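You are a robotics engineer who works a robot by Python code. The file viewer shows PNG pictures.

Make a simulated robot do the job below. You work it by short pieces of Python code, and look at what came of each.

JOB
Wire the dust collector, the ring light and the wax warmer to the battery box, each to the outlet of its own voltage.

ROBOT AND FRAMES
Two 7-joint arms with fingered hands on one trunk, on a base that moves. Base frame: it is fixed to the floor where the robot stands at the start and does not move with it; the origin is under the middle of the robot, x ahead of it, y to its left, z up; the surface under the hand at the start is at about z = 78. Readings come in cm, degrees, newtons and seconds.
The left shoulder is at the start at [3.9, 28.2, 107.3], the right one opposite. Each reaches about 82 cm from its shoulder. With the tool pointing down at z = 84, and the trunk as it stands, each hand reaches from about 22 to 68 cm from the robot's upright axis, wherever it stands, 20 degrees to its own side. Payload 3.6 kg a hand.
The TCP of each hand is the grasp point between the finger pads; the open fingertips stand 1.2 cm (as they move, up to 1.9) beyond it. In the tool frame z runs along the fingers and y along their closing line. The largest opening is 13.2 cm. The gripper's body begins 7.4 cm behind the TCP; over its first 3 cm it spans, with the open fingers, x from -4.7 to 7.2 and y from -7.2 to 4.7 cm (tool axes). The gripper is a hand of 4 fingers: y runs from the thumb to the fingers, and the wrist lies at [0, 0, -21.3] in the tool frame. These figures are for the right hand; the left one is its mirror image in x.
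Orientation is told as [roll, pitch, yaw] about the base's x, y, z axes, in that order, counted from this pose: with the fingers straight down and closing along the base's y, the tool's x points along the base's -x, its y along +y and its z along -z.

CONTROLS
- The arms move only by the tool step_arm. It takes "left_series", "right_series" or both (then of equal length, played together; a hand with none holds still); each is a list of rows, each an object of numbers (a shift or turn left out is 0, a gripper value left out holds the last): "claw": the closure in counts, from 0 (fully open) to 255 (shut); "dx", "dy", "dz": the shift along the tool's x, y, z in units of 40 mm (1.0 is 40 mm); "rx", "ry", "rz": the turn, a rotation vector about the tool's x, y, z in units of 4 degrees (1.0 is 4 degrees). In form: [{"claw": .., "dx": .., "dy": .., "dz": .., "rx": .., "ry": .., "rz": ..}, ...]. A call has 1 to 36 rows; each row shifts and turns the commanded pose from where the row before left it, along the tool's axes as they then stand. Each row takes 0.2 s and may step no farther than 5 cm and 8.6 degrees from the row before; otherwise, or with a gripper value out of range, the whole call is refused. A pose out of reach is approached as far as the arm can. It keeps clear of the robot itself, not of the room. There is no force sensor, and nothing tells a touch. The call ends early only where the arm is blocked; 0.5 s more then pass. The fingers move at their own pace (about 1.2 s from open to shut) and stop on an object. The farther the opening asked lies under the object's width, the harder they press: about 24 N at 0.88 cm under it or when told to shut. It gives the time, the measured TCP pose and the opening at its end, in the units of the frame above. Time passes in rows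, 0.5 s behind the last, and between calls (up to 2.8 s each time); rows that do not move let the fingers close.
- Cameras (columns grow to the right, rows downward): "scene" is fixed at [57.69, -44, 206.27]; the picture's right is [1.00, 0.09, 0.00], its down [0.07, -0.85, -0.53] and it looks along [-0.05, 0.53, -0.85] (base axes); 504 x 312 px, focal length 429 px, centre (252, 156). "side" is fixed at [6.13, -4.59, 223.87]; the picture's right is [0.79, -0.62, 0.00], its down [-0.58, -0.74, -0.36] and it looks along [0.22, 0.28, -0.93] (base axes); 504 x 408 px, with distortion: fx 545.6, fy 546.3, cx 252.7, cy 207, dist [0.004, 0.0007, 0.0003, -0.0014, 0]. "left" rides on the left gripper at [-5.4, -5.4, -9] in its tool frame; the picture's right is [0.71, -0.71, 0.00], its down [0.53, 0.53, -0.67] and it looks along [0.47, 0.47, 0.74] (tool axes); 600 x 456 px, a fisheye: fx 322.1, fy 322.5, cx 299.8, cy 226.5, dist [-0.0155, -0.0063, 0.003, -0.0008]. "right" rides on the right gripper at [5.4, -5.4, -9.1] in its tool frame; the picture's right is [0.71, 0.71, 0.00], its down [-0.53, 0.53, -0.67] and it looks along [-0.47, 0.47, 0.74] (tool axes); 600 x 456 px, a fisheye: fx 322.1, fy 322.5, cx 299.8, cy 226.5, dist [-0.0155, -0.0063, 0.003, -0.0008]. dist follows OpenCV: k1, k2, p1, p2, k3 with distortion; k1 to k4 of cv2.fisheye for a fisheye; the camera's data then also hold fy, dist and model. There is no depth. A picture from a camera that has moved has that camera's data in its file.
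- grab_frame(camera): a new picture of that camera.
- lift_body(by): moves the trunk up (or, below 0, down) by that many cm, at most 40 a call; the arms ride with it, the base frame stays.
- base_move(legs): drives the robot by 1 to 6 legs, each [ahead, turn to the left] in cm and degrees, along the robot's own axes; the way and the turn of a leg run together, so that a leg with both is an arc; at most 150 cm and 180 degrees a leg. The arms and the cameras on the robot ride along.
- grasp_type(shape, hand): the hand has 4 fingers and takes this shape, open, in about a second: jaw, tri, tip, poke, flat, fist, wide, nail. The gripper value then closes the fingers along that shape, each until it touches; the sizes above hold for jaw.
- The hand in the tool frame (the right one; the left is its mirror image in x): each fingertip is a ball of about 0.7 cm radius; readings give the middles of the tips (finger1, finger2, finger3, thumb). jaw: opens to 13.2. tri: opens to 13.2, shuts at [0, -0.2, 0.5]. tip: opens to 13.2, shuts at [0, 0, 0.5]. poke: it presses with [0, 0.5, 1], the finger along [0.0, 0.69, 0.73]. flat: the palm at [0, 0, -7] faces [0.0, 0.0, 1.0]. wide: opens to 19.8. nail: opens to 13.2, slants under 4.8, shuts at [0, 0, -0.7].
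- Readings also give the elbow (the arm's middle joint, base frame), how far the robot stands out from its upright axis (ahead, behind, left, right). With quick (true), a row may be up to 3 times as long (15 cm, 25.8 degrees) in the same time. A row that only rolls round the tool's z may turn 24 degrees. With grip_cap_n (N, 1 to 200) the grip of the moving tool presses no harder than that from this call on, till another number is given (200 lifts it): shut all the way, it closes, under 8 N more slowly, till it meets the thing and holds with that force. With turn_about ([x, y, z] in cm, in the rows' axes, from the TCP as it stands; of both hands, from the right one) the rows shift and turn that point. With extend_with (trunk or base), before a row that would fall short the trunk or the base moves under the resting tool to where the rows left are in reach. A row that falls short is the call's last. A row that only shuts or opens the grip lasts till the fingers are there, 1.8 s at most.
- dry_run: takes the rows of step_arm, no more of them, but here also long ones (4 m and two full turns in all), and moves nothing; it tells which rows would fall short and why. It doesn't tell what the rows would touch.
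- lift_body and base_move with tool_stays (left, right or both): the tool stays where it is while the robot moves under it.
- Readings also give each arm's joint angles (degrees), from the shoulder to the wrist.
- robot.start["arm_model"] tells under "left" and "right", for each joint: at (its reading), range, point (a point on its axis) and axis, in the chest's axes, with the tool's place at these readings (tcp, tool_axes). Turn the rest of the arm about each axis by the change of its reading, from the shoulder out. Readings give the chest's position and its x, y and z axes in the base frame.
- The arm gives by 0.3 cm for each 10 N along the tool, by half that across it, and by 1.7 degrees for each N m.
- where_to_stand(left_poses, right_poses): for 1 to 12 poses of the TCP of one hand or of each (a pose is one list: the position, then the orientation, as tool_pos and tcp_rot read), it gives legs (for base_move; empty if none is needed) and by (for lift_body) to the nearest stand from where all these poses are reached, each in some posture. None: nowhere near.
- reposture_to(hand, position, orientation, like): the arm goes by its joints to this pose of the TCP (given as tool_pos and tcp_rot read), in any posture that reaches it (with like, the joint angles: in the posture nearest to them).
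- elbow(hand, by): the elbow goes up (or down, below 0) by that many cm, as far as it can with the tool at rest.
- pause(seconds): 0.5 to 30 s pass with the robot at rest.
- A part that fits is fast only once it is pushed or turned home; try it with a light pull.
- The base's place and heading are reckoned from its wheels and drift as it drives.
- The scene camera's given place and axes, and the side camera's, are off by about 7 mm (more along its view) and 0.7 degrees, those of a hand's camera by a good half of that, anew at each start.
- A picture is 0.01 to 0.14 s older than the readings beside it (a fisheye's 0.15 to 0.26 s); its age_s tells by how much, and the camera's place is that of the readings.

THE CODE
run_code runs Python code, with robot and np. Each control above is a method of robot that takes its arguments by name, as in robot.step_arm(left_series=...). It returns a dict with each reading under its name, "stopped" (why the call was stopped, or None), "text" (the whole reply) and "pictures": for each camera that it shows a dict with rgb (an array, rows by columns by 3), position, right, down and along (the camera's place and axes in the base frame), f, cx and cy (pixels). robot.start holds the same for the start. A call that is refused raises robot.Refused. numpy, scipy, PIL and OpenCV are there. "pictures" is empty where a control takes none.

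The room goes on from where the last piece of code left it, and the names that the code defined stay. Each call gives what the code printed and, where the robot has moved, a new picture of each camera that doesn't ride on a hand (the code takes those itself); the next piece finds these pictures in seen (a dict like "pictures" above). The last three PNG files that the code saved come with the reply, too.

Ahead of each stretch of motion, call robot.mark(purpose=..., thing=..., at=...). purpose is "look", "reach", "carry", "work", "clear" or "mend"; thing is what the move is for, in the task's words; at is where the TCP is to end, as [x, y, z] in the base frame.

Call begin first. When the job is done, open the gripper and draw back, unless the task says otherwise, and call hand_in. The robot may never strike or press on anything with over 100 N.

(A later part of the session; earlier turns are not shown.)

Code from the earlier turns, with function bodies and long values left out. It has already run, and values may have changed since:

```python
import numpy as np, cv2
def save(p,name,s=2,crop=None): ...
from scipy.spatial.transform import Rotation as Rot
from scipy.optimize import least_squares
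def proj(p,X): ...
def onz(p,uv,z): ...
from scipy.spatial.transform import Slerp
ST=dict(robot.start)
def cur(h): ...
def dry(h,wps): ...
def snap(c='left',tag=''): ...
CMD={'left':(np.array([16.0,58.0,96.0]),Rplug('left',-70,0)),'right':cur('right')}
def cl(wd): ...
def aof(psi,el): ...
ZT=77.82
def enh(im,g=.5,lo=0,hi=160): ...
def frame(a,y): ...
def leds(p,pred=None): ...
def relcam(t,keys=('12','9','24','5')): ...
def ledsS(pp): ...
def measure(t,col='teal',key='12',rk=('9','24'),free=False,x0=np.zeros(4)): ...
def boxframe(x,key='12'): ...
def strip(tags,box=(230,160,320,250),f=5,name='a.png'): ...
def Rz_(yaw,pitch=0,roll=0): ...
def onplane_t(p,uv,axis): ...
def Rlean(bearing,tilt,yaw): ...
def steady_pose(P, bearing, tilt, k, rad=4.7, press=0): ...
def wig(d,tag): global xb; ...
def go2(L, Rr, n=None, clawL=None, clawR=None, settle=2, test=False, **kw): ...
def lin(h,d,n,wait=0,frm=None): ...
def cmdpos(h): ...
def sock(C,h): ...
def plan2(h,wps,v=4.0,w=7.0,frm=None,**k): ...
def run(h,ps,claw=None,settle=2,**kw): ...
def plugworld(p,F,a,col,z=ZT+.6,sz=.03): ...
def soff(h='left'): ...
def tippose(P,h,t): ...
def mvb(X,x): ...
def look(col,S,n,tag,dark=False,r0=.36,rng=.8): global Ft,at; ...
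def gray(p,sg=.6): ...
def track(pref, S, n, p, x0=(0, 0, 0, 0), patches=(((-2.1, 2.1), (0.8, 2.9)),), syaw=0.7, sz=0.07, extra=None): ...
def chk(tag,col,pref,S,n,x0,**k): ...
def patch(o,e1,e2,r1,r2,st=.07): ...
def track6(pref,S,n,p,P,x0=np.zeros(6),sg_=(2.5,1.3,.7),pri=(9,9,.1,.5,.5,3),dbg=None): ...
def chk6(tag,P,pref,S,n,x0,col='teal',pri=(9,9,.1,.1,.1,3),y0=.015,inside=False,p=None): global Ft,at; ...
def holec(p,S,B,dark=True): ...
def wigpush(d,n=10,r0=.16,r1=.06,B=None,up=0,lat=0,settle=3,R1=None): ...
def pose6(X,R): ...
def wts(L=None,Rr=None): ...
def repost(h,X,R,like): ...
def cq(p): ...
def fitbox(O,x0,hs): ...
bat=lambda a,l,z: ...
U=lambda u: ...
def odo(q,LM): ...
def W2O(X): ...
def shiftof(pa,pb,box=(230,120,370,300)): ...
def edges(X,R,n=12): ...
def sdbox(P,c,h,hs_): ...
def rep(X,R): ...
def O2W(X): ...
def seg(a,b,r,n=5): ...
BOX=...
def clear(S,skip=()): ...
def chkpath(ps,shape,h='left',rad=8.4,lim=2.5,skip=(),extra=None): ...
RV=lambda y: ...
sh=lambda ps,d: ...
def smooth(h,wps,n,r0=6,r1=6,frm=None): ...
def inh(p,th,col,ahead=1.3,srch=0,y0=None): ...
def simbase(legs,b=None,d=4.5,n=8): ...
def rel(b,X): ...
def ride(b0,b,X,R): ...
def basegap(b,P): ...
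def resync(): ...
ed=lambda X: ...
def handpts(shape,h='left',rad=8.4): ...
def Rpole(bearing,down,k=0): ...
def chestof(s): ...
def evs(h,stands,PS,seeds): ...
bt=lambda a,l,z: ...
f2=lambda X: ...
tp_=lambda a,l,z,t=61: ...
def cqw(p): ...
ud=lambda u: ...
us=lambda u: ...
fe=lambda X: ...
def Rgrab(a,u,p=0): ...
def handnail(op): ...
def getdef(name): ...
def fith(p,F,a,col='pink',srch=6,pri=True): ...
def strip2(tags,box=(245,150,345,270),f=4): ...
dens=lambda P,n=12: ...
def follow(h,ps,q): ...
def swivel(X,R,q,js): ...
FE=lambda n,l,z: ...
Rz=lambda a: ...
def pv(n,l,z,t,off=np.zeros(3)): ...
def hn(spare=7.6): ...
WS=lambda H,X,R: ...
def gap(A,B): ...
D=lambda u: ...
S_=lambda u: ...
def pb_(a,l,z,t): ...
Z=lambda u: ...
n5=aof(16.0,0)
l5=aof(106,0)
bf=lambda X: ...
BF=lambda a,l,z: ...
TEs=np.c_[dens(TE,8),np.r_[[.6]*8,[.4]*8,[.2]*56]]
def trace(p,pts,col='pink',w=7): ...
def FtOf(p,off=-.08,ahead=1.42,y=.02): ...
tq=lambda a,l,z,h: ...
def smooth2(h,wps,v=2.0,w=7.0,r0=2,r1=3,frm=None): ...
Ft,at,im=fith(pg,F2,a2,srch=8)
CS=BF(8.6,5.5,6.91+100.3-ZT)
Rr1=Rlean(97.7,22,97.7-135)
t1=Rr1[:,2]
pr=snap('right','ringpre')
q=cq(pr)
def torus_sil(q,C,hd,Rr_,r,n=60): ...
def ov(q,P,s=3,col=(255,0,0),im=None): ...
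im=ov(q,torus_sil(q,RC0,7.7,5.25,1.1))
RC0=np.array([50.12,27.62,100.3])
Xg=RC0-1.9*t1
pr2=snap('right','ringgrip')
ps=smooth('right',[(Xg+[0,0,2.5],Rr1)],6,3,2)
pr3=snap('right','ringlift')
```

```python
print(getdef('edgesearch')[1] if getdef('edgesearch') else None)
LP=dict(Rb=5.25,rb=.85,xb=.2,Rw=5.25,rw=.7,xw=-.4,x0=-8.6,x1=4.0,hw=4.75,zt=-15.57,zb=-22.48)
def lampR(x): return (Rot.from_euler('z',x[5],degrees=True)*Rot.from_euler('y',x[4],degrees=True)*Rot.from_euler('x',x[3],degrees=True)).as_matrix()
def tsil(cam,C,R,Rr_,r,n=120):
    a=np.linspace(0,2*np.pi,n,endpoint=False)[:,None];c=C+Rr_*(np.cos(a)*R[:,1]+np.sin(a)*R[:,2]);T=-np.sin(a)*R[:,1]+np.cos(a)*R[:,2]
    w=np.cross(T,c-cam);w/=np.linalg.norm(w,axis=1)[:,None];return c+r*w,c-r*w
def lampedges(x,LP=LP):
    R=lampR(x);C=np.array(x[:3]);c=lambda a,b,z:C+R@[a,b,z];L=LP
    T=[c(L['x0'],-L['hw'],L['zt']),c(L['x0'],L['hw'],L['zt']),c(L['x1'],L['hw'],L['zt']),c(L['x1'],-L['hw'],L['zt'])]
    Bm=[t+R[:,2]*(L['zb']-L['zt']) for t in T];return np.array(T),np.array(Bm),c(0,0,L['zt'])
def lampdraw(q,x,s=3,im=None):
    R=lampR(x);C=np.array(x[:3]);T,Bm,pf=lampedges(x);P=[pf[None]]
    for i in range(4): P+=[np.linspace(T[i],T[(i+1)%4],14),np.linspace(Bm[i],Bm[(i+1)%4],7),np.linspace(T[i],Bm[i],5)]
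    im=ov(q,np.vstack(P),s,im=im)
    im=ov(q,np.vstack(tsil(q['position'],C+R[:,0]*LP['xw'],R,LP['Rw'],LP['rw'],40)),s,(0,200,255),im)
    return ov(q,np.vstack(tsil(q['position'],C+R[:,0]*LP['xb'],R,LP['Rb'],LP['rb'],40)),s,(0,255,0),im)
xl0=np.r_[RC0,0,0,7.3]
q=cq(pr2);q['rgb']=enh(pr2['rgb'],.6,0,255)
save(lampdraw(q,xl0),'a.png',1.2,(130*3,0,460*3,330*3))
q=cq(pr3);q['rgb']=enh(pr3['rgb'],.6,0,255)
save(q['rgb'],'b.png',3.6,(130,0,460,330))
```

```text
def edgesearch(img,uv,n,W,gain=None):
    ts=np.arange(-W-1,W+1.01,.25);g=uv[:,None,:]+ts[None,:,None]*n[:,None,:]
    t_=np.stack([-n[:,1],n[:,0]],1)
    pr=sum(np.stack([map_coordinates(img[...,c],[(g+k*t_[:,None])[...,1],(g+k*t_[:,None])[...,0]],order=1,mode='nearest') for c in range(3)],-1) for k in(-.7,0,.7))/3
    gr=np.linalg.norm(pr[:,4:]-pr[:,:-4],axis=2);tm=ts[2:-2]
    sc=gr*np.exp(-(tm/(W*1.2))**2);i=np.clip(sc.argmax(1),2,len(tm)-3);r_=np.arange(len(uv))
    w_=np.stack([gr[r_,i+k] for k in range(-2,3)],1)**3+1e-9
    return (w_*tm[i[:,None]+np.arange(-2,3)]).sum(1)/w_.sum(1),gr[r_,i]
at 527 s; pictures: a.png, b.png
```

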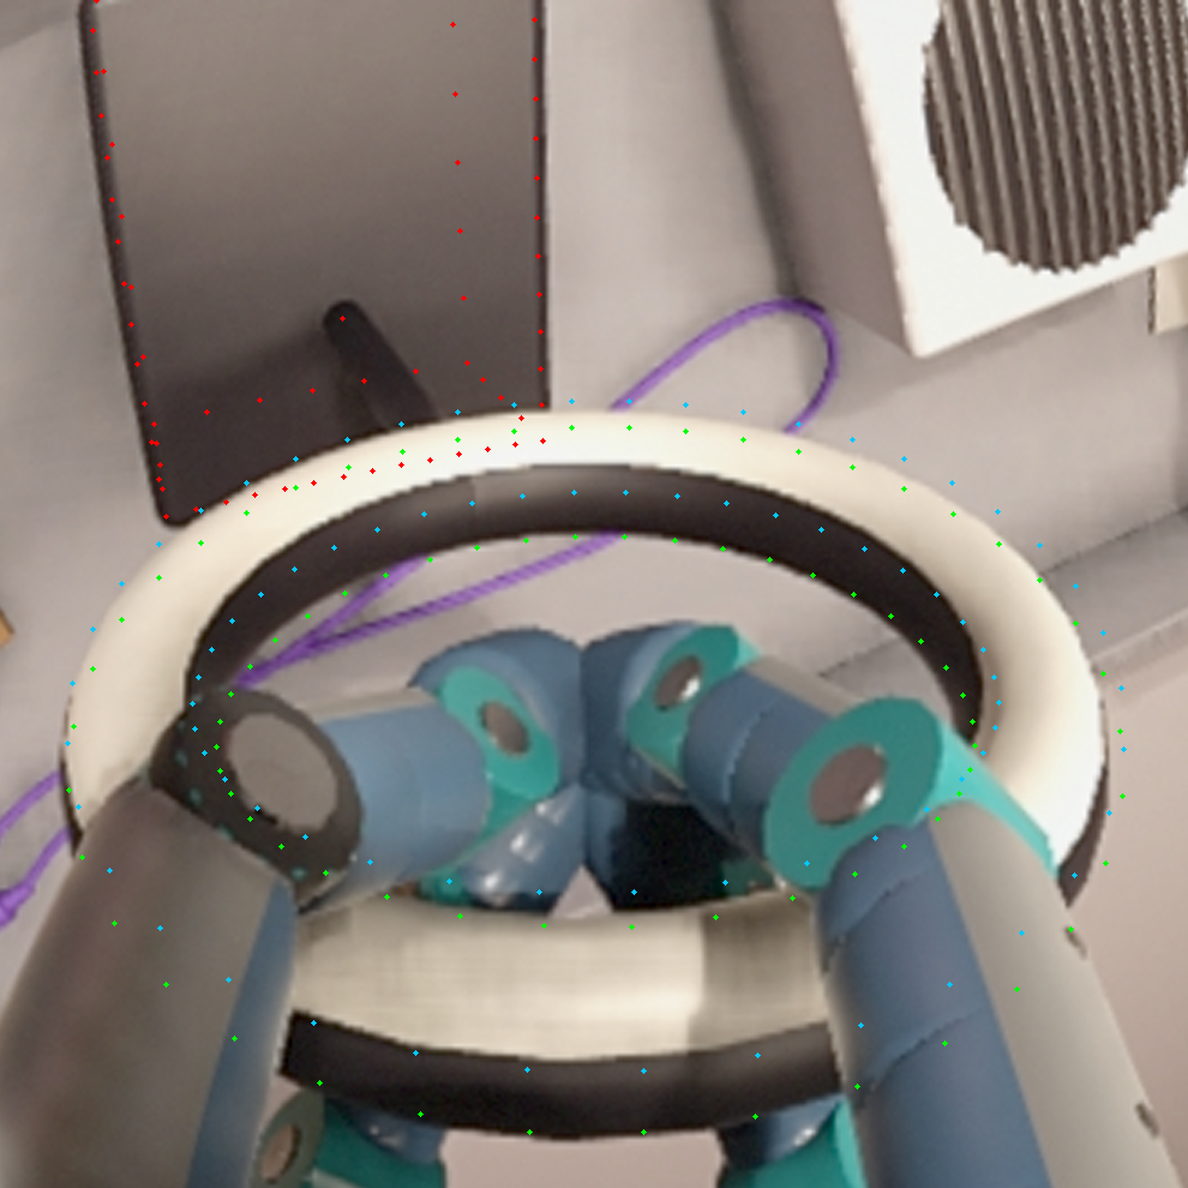

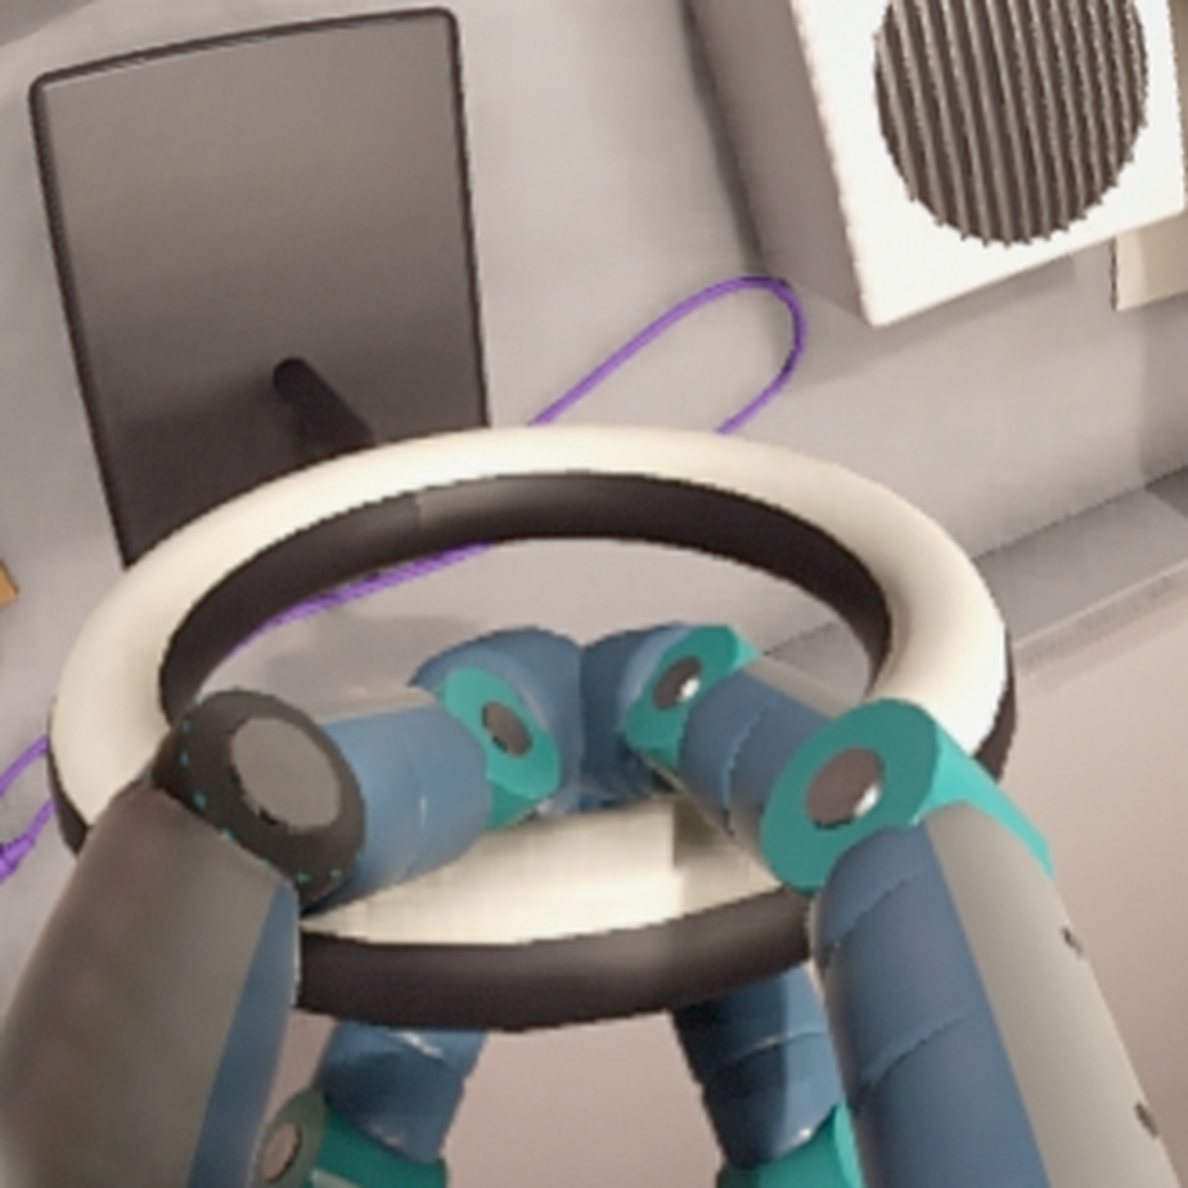

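```python
def segd(P,u):
    A=P[:-1];Bq=P[1:];d=Bq-A;t=np.clip(((u-A)*d).sum(1)/np.maximum((d*d).sum(1),1e-9),0,1);c=A+t[:,None]*d;i=np.linalg.norm(c-u,axis=1).argmin()
    return np.cross(d[i],u-c[i])/np.linalg.norm(d[i])
cvt=lambda L:np.array(L,float)/3.6+[130,0]-.5
def lampres(q,x,obs,LP):
    R=lampR(x);C=np.array(x[:3]);T,Bm,pf=lampedges(x,LP);res=[]
    W=tsil(q['position'],C+R[:,0]*LP['xw'],R,LP['Rw'],LP['rw']);K=tsil(q['position'],C+R[:,0]*LP['xb'],R,LP['Rb'],LP['rb'])
    for key,cv_ in(('w',W),('b',K)):
        cs=[proj(q,np.vstack([c,c[:1]])) for c in cv_]
        for u in obs.get(key,[]):
            ds=[segd(c,u) for c in cs];res.append(ds[int(np.argmin(np.abs(ds)))])
    for key,(i,j) in dict(front=(0,1),left=(1,2),back=(2,3),right=(3,0)).items():
        c=proj(q,np.linspace(T[i],T[j],20))
        for u in obs.get(key,[]): res.append(segd(c,u))
    if 'pf' in obs: res+=list(proj(q,pf)[0]-obs['pf'][0])
    return np.array(res)
o2=dict(w=cvt([(580,410),(330,457),(850,457),(1010,552),(150,577)]),b=cvt([(580,532),(340,602),(850,592),(580,1137),(300,1083),(830,1100),(1108,770),(62,770)]),left=cvt([(545,20),(551,390)]),right=cvt([(81,30),(156,500)]),back=cvt([(190,522)]),pf=cvt([(343,321)]))
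o3=dict(w=cvt([(580,424),(330,462),(800,462),(950,560),(130,568)]),b=cvt([(580,538),(300,618),(800,606),(520,1031),(310,1012),(800,962),(1016,700),(48,770)]),left=cvt([(460,50),(491,410)]),right=cvt([(31,130),(119,550)]),front=cvt([(60,68),(240,28),(420,7)]),pf=cvt([(291,377)]))
q2,q3=cq(pr2),cq(pr3)
def f(v):
    L=dict(LP,Rb=v[0],Rw=v[0],rb=v[1],rw=v[2],xw=v[3],hw=v[4],x1=v[5],xb=0,zt=84.73-v[8],x0=v[5]-12.6)
    return np.r_[lampres(q2,np.r_[v[6:9],0,0,v[9]],o2,L),lampres(q3,v[10:16],o3,L),(v[8]-100.3)*2]
s_=least_squares(f,np.r_[5.25,.85,.6,-.55,4.8,4.05,RC0,7.3,RC0+[.5,-.5,1],-3,-6,7.3]);v=s_.x;print(v,np.round(s_.fun,1))
LP.update(Rb=v[0],Rw=v[0],rb=v[1],rw=v[2],xw=v[3],hw=v[4],x1=v[5],xb=0,zt=84.73-v[8],x0=v[5]-12.6,zb=ZT-v[8]);xl0=np.r_[v[6:9],0,0,v[9]];xl=v[10:16]
print(lampedges(xl));print(lampedges(xl0))
q=cq(pr3);q['rgb']=enh(pr3['rgb'],.6,0,255);save(lampdraw(q,xl),'a.png',1,(130*3,0,460*3,330*3))
psd=snap('side');q=cqw(psd);q['position']=q['position']+[.6,0,0];save(lampdraw(q,xl,8),'b.png',1,(265*8,140*8,365*8,250*8))
```

```text
[  5.26   0.9    0.25  -0.92   5.     3.91  50.4   27.61 100.16   7.57  50.96  27.15 101.27  -3.06  -3.51   8.32] [-0.7 -0.4  0.9  0.9  0.2 -2.3  0.6 -1.8 -0.3 -0.7 -1.6  2.6 -0.1 -0.9 -0.3 -0.9  1.1  1.2 -0.4  2.4 -0.2 -0.1  1.1 -0.2 -1.5 -1.8  2.5  2.3  0.3  0.3  0.5 -0.9  0.2  0.3 -0.8 -0.4  0.3 -0.8 -1.
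  0.2 -0.4  0.  -0.3]
(array([[44.13, 20.27, 85.63],
       [42.72, 30.15, 85.1 ],
       [55.16, 31.97, 85.87],
       [56.57, 22.09, 86.4 ]]), array([[44.6 , 19.97, 78.74],
       [43.19, 29.85, 78.21],
       [55.63, 31.67, 78.98],
       [57.04, 21.79, 79.52]]), array([52.01, 26.47, 85.9 ]))
(array([[42.45, 21.51, 84.73],
       [41.13, 31.42, 84.73],
       [53.62, 33.08, 84.73],
       [54.94, 23.17, 84.73]]), array([[42.45, 21.51, 77.82],
       [41.13, 31.42, 77.82],
       [53.62, 33.08, 77.82],
       [54.94, 23.17, 77.82]]), array([50.4 , 27.61, 84.73]))
at 527 s; pictures: a.png, b.png
```

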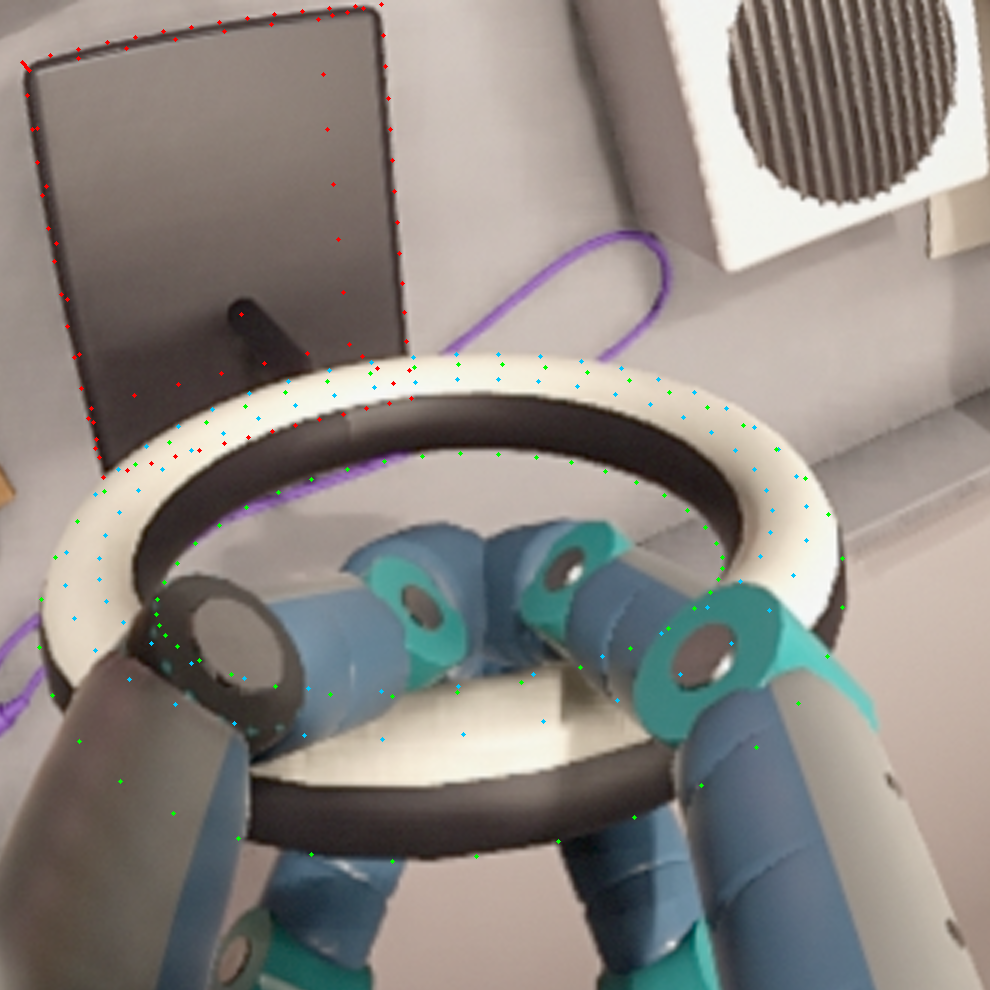

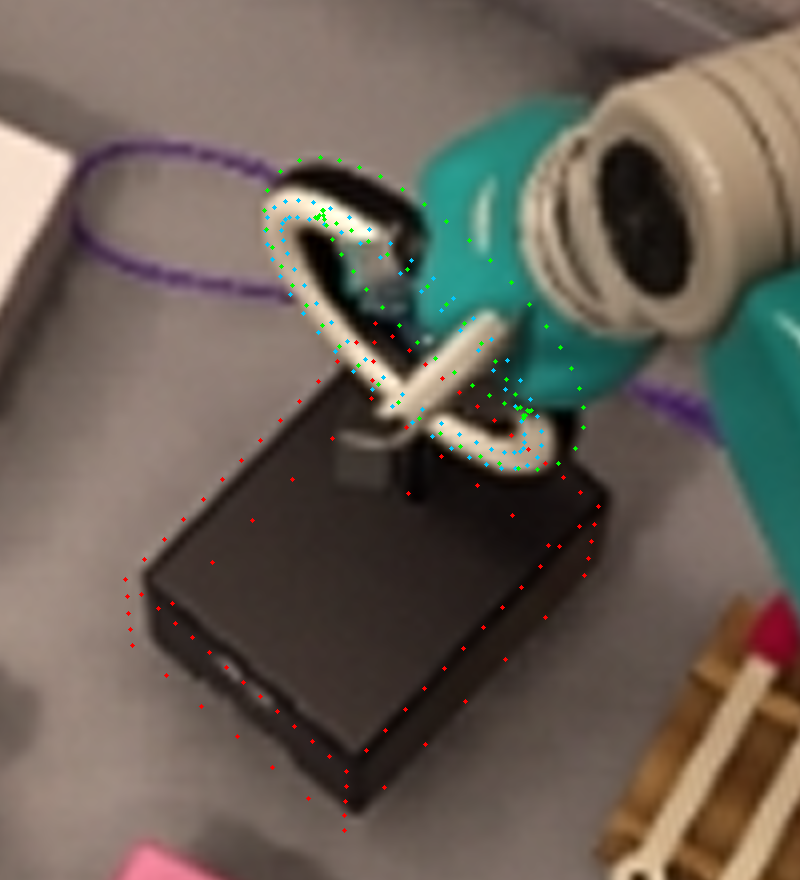

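```python
LP.update(rw=.6,xw=-.55,hw=4.85)
Rz8=Rot.from_euler('z',8.2,degrees=True).as_matrix();Rr2=Rz8@Rr1
Cst=BF(8.9,5.5,xl0[2]+6.91-ZT);Xst=Cst+Rz8@(np.array([50.17,26.92,102.05])-xl0[:3])
Xtd=Xst+(-2.3*n5+1.3*l5);Xtd[2]=112.9
print(Cst,Xst,Xtd)
p0,R0=CMD['right'];Ra=Slerp([0,1],Rot.from_matrix([Rr1,Rr2]))
wps=[(np.array([50.0,27.2,109.5]),Rr1),(np.array([47.0,28.6,113.0]),Ra(.15).as_matrix()),(np.array([38.,32.3,113.3]),Ra(.6).as_matrix()),(Xtd,Rr2)]
ps=smooth('right',wps,26,5,10)
# swept base corners
T,Bm,_=lampedges(np.r_[xl[:3]+[.2,0,-.1],-3.2,-5.5,xl[5]]);X0_,R0_=cur('right')
pts=np.vstack([np.linspace(Bm[i],Bm[(i+1)%4],8) for i in range(4)]);loc=(pts-X0_)@R0_
out={}
for i,(X,R) in enumerate(ps):
    for k,v in clear(np.c_[X+loc@R.T-[.6,0,0],np.zeros(len(loc))]).items():
        if v<out.get(k,(4,))[0]: out[k]=(round(v,2),i)
print(out,list(BOX));print(dry('right',ps+[(Xst,Rr2),(Xst-[0,0,4],Rr2)]))
```

```text
[ 29.4   36.21 107.07] [ 29.27  35.49 108.96] [ 26.7   36.11 112.9 ]
{'ringbox': (-2.98, 3), 'table': (0.24, 0), 'pole': (0.08, 10), 'bat': (1.47, 18), 'wax': (3.3, 10), 'dust': (2.31, 15)} ['bat', 'ringbox', 'dust', 'wax', 'rack', 'dial']
every row is in reach
right fingertips at the last pose, as now bent (base frame): [[28.8, 36.1, 104.6], [29.6, 36.4, 104.6], [29.7, 35.6, 104.3], [28.9, 35.4, 104.2]]
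at 527 s; pictures: scene, side
```

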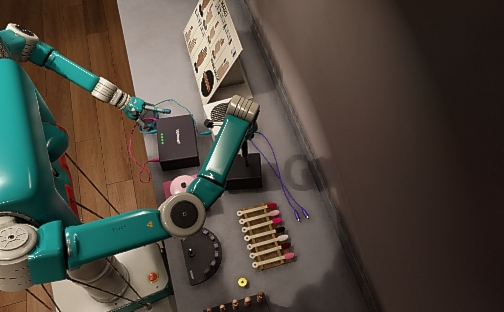

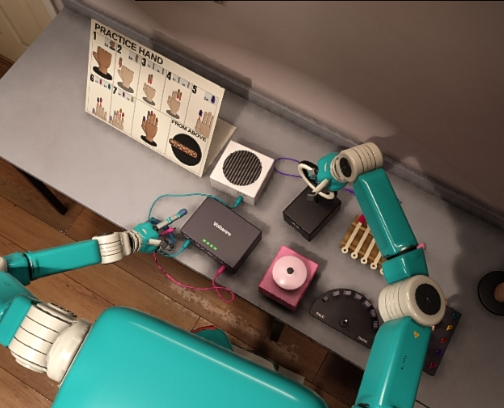

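```python
wps=[(np.array([50.0,27.2,109.7]),Rr1),(np.array([47.0,28.6,113.4]),Ra(.15).as_matrix()),(np.array([38.,32.3,113.9]),Ra(.6).as_matrix()),(Xtd+[0,0,.2],Rr2)]
ps=smooth('right',wps,26,5,10)
robot.mark(purpose='carry',thing='ring light',at=[float(v) for v in Xst])
r=run('right',ps,settle=4)
print('left',ST['left_tool_pos'],ST['left_tcp_rot'],ST['left_grip_width'])
pr4=snap('right','ringover');pl=snap('left','wait');psd=snap('side');save(enh(pr4['rgb'],.7,0,255),'a.png',2);save(pl,'b.png',1.5);save(psd,'c.png',6,(130,170,300,320))
```

```text
stopped: None | t 533.2 right [26.76, 36.14, 113.26] [16.0, 15.8, -27.0] w 0.01 q [86.2, 1.4, -52.1, 68.9, 73.0, -85.1, 47.0] elbow [34.88, 1.26, 125.3] chest [-2.97, 0.26, 126.75]
["right joints allow a turn about the tool's z of: [130.0, -220.0]"]
  lag [0.06 0.03 0.16] [ 0.25  0.37 -0.08] tips [[0.53, -0.05, 0.49], [0.01, 0.58, 0.5], [-0.53, -0.02, 0.5], [0.02, -0.56, 0.55]]
left [16.36, 46.4, 78.31] [-0.1, -47.3, -1.7] 1.06
at 533 s; pictures: scene, side, a.png, b.png, c.png
```

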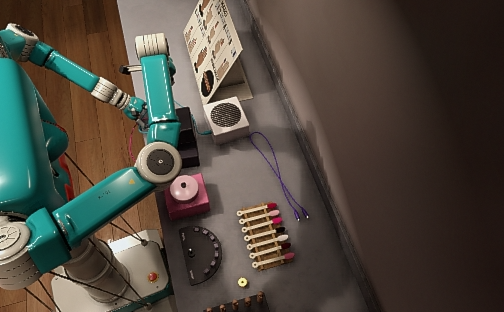

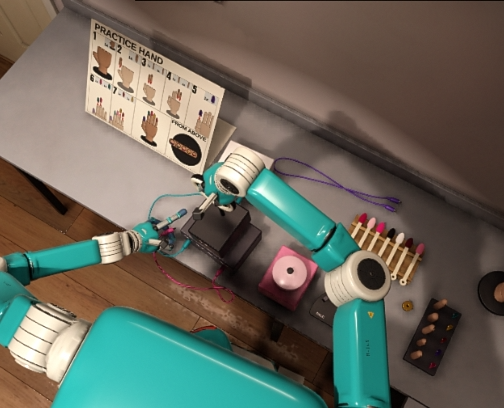

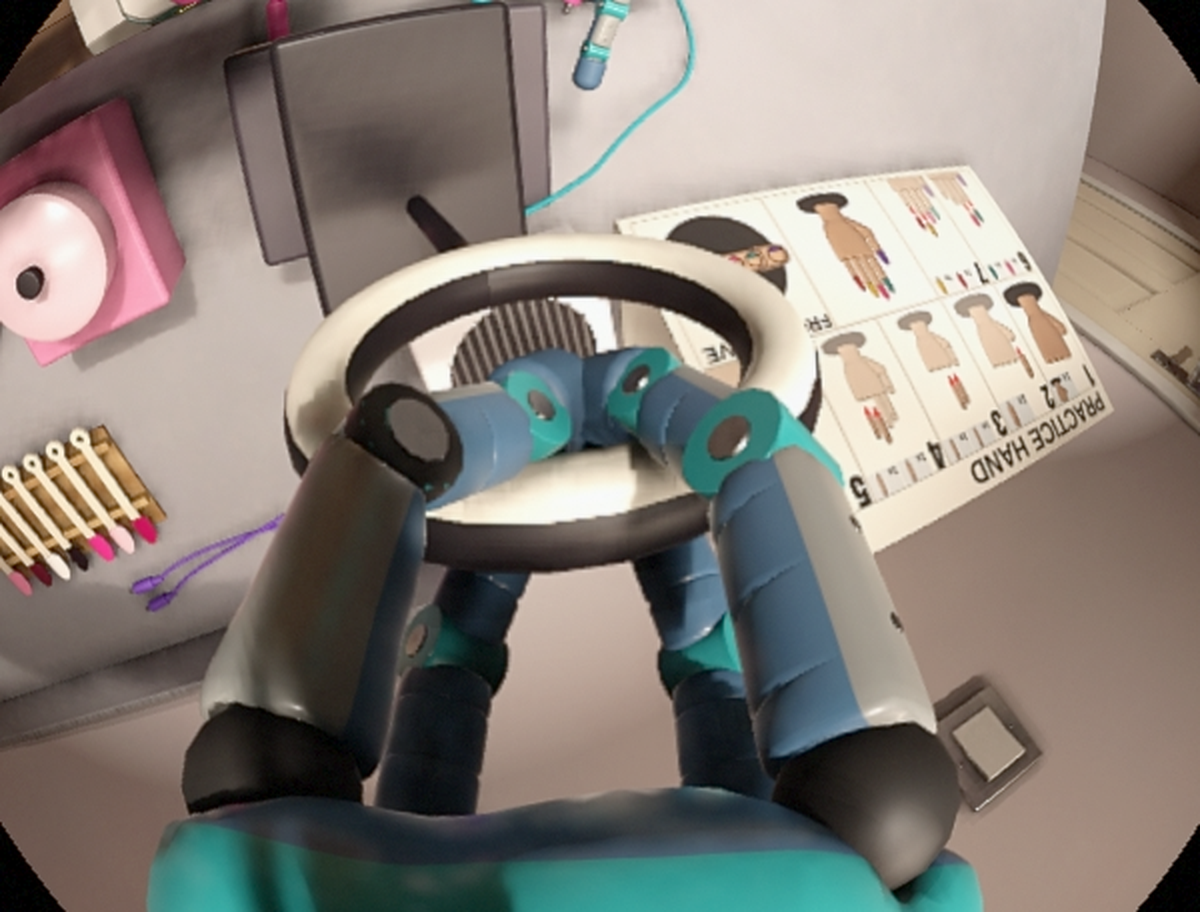

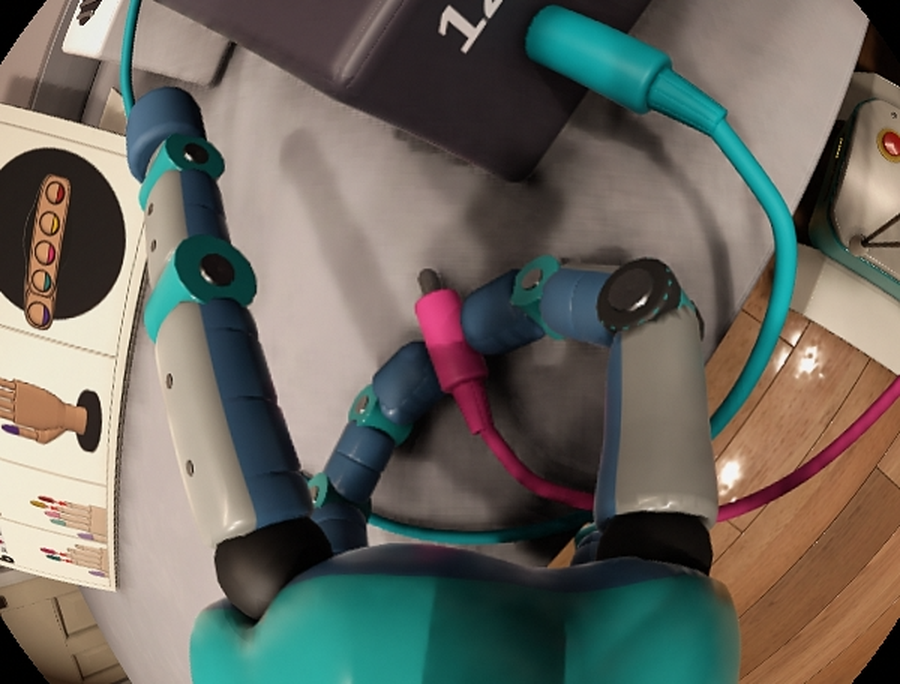

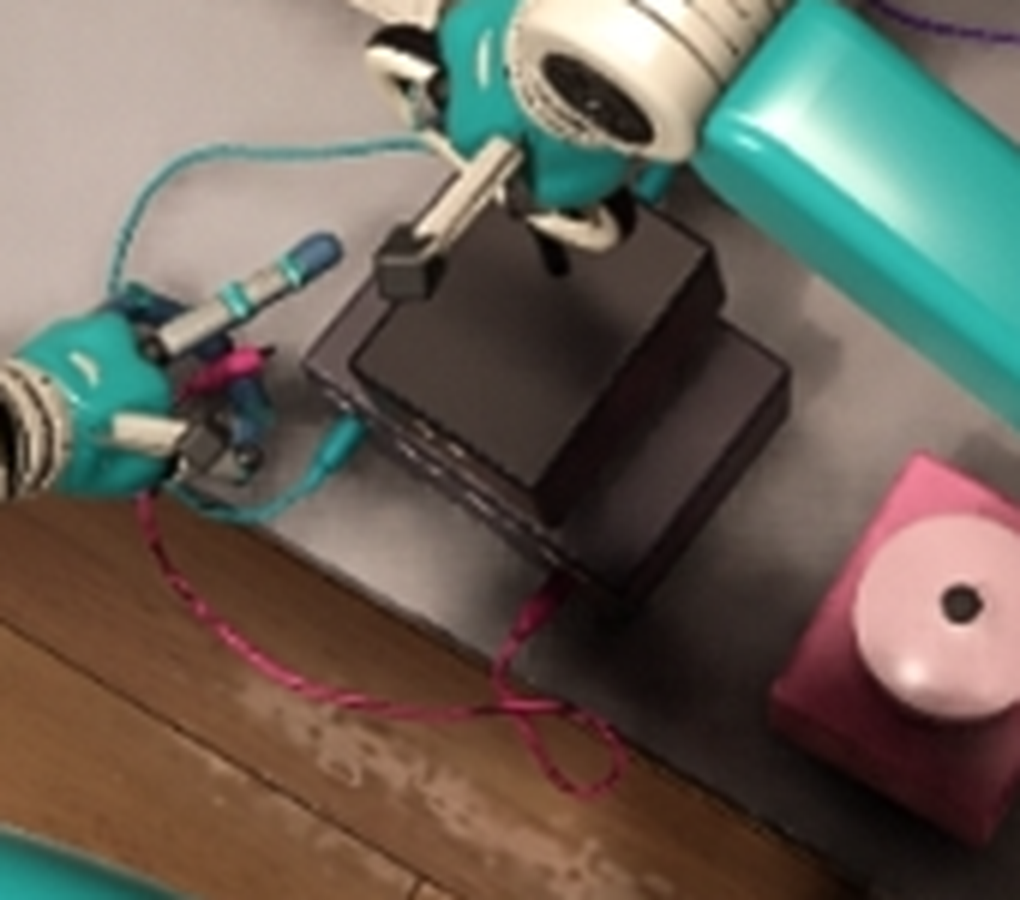

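```python
q4=cq(pr4);h2=lambda L:np.array(L,float)/2-.25
o4=dict(w=h2([(580,235),(430,259),(730,259),(790,312),(330,318)]),b=h2([(580,299),(420,339),(700,336),(550,572),(430,561),(700,533),(820,390),(284,430)]),left=h2([(509,30),(526,220)]),right=h2([(274,80),(324,300)]),front=h2([(290,37),(400,13),(490,2)]),pf=h2([(418,206)]))
tp,tR=pr4['pose'] if 'pose' in pr4 else cur('right')
x0=np.r_[cur('right')[0]+Rz8@(xl[:3]-np.array([50.21,26.69,104.53])),-3,-3.5,16.5]
s_=least_squares(lambda x:lampres(q4,x,o4,LP),x0);xl4=s_.x;print(x0,xl4,np.round(s_.fun,1))
T,Bm,_=lampedges(xl4);print([bf(b).round(2).tolist() for b in Bm])
print('battery corners',[bf(onz(q4,u,84.73)).round(2).tolist() for u in h2([(224,60),(266,264),(545,5),(550,195)])])
```

```text
[ 27.43  36.7  110.    -3.    -3.5   16.5 ] [ 27.39  36.63 109.76  -3.21  -3.01  16.92] [ 0.7  0.  -1.7  0.6  0.5 -0.6  0.1  3.3  0.1  0.8  0.4 -1.1 -0.3  0.3 -0.4 -0.  -0.8 -1.2 -2.3 -0.3 -0.7  0.8]
[[-0.34, 0.24, 9.48], [-0.47, 9.92, 8.94], [12.11, 10.12, 9.6], [12.24, 0.44, 10.14]]
battery corners [[-0.3, -2.92, 6.91], [12.21, -2.92, 6.91], [-0.39, 14.98, 6.91], [11.72, 14.89, 6.91]]
at 533 s; pictures: none, as the robot has not moved
```

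```python
Cst=BF(8.62,5.15,xl0[2]+6.91-ZT);Xst=Cst+Rz8@(np.array([50.17,26.92,102.05])-xl0[:3])
p0=CMD['right'][0];print(bf(p0),bf(Xst))
Rr3=Rlean(106,12,106-135);t3=Rr3[:,2]
Cm=Cst-.22*n5
wps=[(p0+[0,0,-2.0]+.25*n5,Rr2),(Xst,Rr2)]
ps=smooth('right',wps,12,3,3)
ps+=smooth('right',[(Cm+.3*t3,Rr3)],6,2,3,frm=ps[-1])
print(dry('right',ps+[(Cm+2.2*t3,Rr3)]))
robot.mark(purpose='carry',thing='ring light',at=[float(v) for v in Xst])
r=run('right',ps,settle=3)
pr5=snap('right','ringdown');psd=snap('side');save(enh(pr5['rgb'],.7,0,255),'a.png',2);save(psd,'c.png',6,(130,170,300,320))
```

```text
[ 6.27  6.14 35.28] [ 8.29  4.49 31.14]
every row is in reach
right fingertips at the last pose, as now bent (base frame): [[28.5, 36.4, 104.3], [29.2, 36.7, 104.4], [29.4, 36.0, 104.2], [28.6, 35.7, 104.1]]
stopped: None | t 538.5 right [29.11, 35.82, 106.84] [8.2, 8.5, -28.4] w 0.01 q [87.1, -4.0, -57.6, 53.7, 73.8, -86.6, 38.6] elbow [32.41, 3.09, 124.75] chest [-2.87, 0.18, 126.57]
["right joints allow a turn about the tool's z of: [70.0, -210.0]"]
  lag [0.11 0.02 0.07] [-0.28  0.2   0.02] tips [[0.53, -0.05, 0.49], [0.01, 0.58, 0.5], [-0.53, -0.02, 0.5], [-0.05, -0.52, 0.54]]
at 539 s; pictures: scene, side, a.png, c.png
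```

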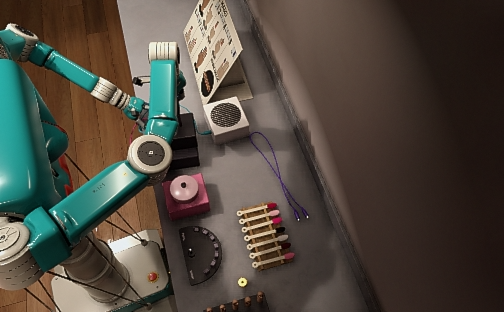

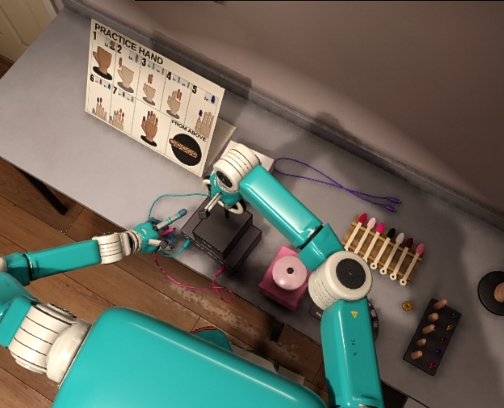

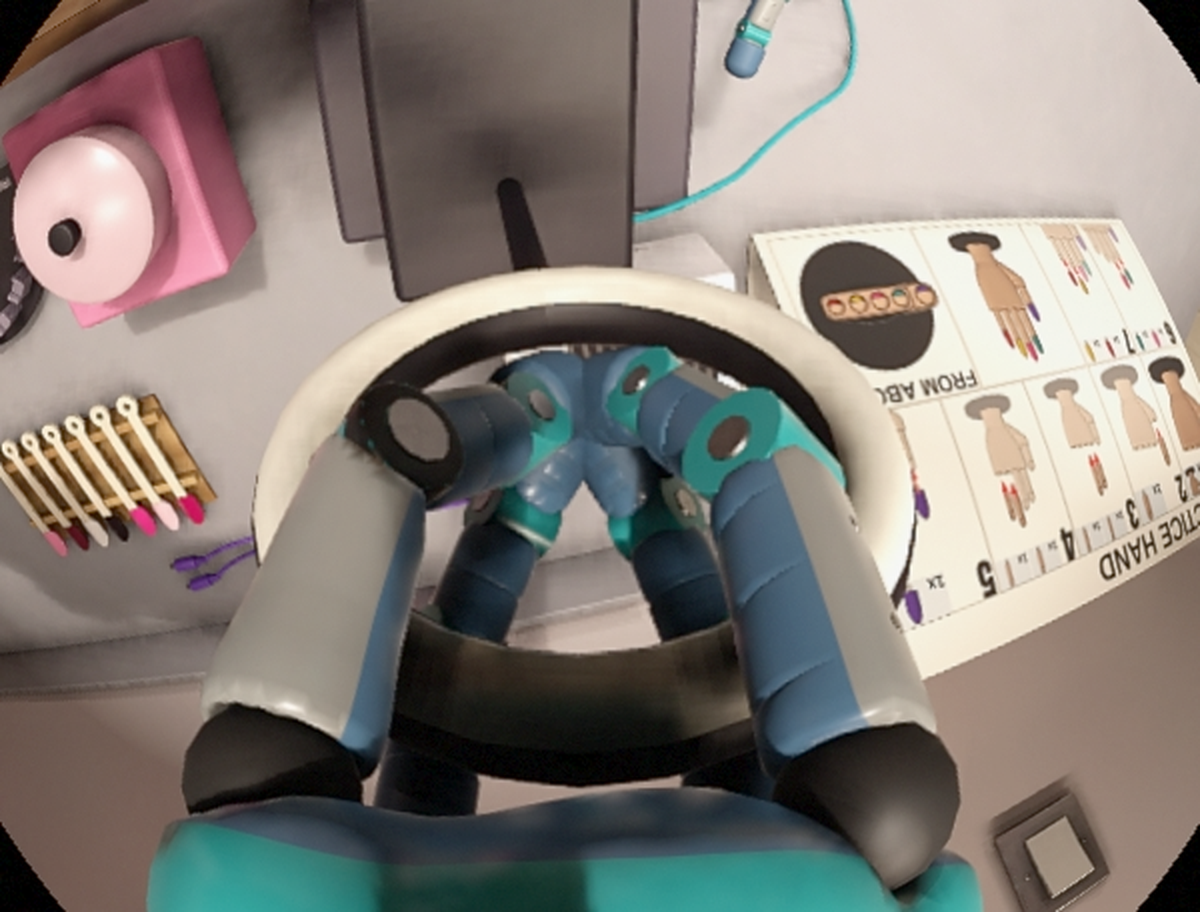

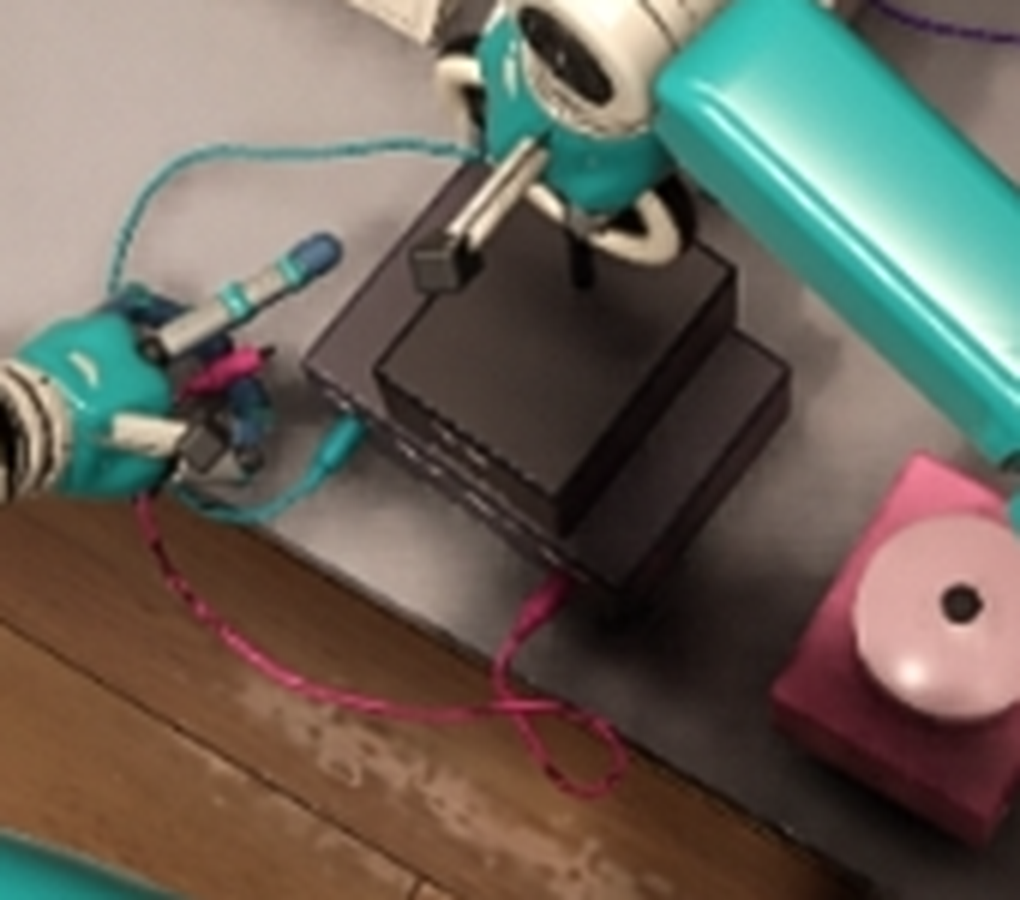

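```python
q5=cq(pr5)
o5=dict(w=h2([(580,266),(420,296),(750,296),(860,372),(300,381)]),b=h2([(580,786),(430,757),(730,760),(917,520),(251,520),(470,352),(700,356)]),left=h2([(638,20),(633,250)]),right=h2([(357,20),(393,280)]),back=h2([(408,301)]),pf=h2([(510,191)]))
s_=least_squares(lambda x:lampres(q5,np.r_[x[:2],Cst[2],0,0,x[2]],o5,LP),np.r_[Cst[:2],16]);xl5=np.r_[s_.x[:2],Cst[2],0,0,s_.x[2]];print(xl5,bf(xl5[:3]),np.round(s_.fun,1))
T,Bm,_=lampedges(xl5);print([bf(b).round(2).tolist() for b in Bm])
Xp=CMD['right'][0]+[0,0,-1.6]
robot.mark(purpose='work',thing='ring light',at=[float(v) for v in Xp])
r=run('right',smooth('right',[(Xp,Rr3)],6,1,2),settle=3)
```

```text
[ 29.48  35.69 107.07   0.     0.    15.76] [ 8.83  4.98 29.25] [ 0.6 -0.2  0.7  1.4 -0.2 -2.7 -2.3 -3.4  0.7  0.3 -6.4 -3.9 -3.1 -3.  -3.1 -1.4 -0.1 -1.9  0.4]
[[0.12, 0.16, 6.91], [0.16, 9.86, 6.91], [12.76, 9.81, 6.91], [12.72, 0.11, 6.91]]
stopped: None | t 540.4 right [29.1, 35.9, 105.44] [8.2, 8.5, -28.4] w 0.01 q [85.6, -4.3, -58.3, 53.5, 72.9, -85.5, 38.3] elbow [32.31, 2.8, 123.39] chest [-2.89, 0.15, 126.58]
["right joints allow a turn about the tool's z of: [70.0, -210.0]"]
  lag [0.1  0.1  0.27] [-0.28  0.2   0.02] tips [[0.53, -0.05, 0.49], [0.01, 0.58, 0.5], [-0.53, -0.02, 0.5], [-0.05, -0.52, 0.54]]
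at 540 s; pictures: scene, side
```

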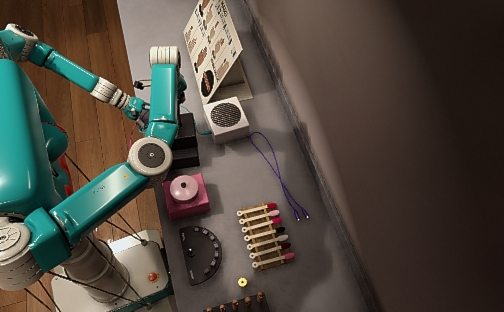

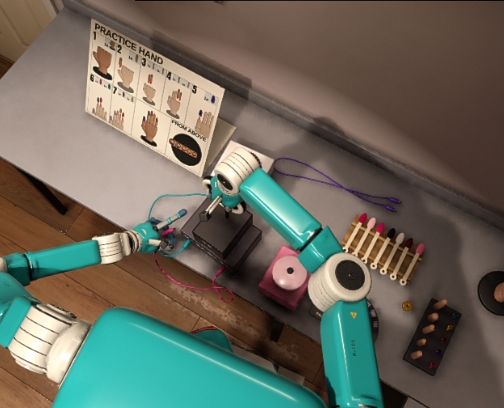

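```python
d=getdef('fith');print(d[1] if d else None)
d=getdef('track6');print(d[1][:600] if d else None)
pl=snap('left','wait2');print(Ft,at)
print(np.array(ST['left_fingertips']),ST['left_joint angles'])
H=handnail(1.0);X,R=cur('left');W=X+H[:,:3]@R.T
m=H[:,0]>2.5;print('rear finger (edge frame)',[np.round(fe(w),1).tolist() for w in W[m&(H[:,2]>-8)]])
print('teal',[np.round(fe(w),1).tolist() for w in TEs[::max(1,len(TEs)//25)]])
print('tcp',fe(X),bf(X))
```

```text
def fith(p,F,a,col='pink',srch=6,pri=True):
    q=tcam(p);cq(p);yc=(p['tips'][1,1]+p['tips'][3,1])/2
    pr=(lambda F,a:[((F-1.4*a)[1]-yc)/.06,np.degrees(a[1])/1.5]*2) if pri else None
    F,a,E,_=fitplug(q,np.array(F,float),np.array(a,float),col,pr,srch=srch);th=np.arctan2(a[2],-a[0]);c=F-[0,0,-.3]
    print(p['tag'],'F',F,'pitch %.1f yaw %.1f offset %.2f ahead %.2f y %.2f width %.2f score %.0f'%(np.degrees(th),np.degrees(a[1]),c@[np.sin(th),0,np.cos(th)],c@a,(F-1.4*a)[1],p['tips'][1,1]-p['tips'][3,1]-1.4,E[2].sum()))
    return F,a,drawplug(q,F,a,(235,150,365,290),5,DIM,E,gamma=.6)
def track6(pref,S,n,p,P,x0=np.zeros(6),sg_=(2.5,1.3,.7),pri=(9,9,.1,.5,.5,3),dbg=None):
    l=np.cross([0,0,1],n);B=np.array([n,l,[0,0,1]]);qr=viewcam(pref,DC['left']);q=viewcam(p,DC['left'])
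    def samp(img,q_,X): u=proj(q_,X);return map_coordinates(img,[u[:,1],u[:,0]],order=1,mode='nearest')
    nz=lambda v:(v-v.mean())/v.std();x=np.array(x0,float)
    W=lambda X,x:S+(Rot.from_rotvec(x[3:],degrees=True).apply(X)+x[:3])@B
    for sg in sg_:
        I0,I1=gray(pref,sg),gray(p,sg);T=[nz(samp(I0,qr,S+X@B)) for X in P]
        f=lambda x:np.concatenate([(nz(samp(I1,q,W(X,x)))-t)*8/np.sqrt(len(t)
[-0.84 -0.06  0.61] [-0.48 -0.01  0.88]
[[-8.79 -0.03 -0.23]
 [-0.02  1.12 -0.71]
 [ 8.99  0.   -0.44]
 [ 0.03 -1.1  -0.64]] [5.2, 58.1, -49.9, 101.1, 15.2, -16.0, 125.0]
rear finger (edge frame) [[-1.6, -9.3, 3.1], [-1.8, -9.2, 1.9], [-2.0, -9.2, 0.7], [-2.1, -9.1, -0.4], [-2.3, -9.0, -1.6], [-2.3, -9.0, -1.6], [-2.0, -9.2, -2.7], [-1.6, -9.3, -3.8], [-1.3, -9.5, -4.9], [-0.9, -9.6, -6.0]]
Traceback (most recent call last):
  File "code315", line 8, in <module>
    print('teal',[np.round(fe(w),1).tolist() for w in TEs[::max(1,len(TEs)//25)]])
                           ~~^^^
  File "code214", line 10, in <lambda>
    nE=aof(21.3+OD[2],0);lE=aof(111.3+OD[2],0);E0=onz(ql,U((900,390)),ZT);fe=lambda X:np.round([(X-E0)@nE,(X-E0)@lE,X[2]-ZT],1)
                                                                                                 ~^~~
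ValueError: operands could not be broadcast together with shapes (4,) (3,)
at 540 s; pictures: none, as the robot has not moved
```

```python
print('teal',[np.round(fe(w[:3]),1).tolist() for w in TEs[::max(1,len(TEs)//25)]])
print('tcp',fe(X),bf(X))
F_,a_,im=fith(pl,Ft,at,'pink',4);save(im,'a.png',1)
save(enh(pl['rgb'],.7,0,255),'b.png',2)
```

```text
teal [[5.7, -19.2, 3.5], [5.0, -19.2, 3.5], [4.4, -19.1, 3.5], [3.7, -19.0, 3.5], [3.4, -19.0, 3.5], [3.0, -19.0, 3.4], [2.6, -18.9, 3.4], [2.3, -18.9, 3.4], [2.1, -18.9, 3.4], [1.6, -18.6, 3.2], [1.2, -18.4, 2.9], [0.8, -18.2, 2.7], [0.6, -18.1, 2.6], [0.3, -17.5, 2.3], [0.0, -17.0, 2.1], [-0.2, -16.4, 1.8], [-0.3, -16.1, 1.7], [-0.4, -15.4, 1.5], [-0.5, -14.6, 1.2], [-0.5, -13.9, 1.0], [-0.6, -13.6, 0.9], [-0.4, -12.3, 0.7], [-0.1, -11.1, 0.6], [0.1, -9.8, 0.4], [0.2, -9.2, 0.3], [1.0, -8.4, 0.3], [1.7, -7.5, 0.3], [2.5, -6.7, 0.3], [2.9, -6.3, 0.2], [4.4, -5.6, 0.2], [5.9, -5.0, 0.2], [7.3, -4.3, 0.2], [8.1, -4.0, 0.2], [9.4, -4.0, 0.2], [10.8, -4.1, 0.2], [12.1, -4.1, 0.2]]
tcp [  5.5 -12.4   0.4] [-0.9  18.76  0.43]
wait2 F [-0.74 -0.    0.72] pitch 63.9 yaw -0.2 offset -0.22 ahead 1.24 y 0.00 width 0.82 score 48
at 540 s; pictures: a.png, b.png
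```

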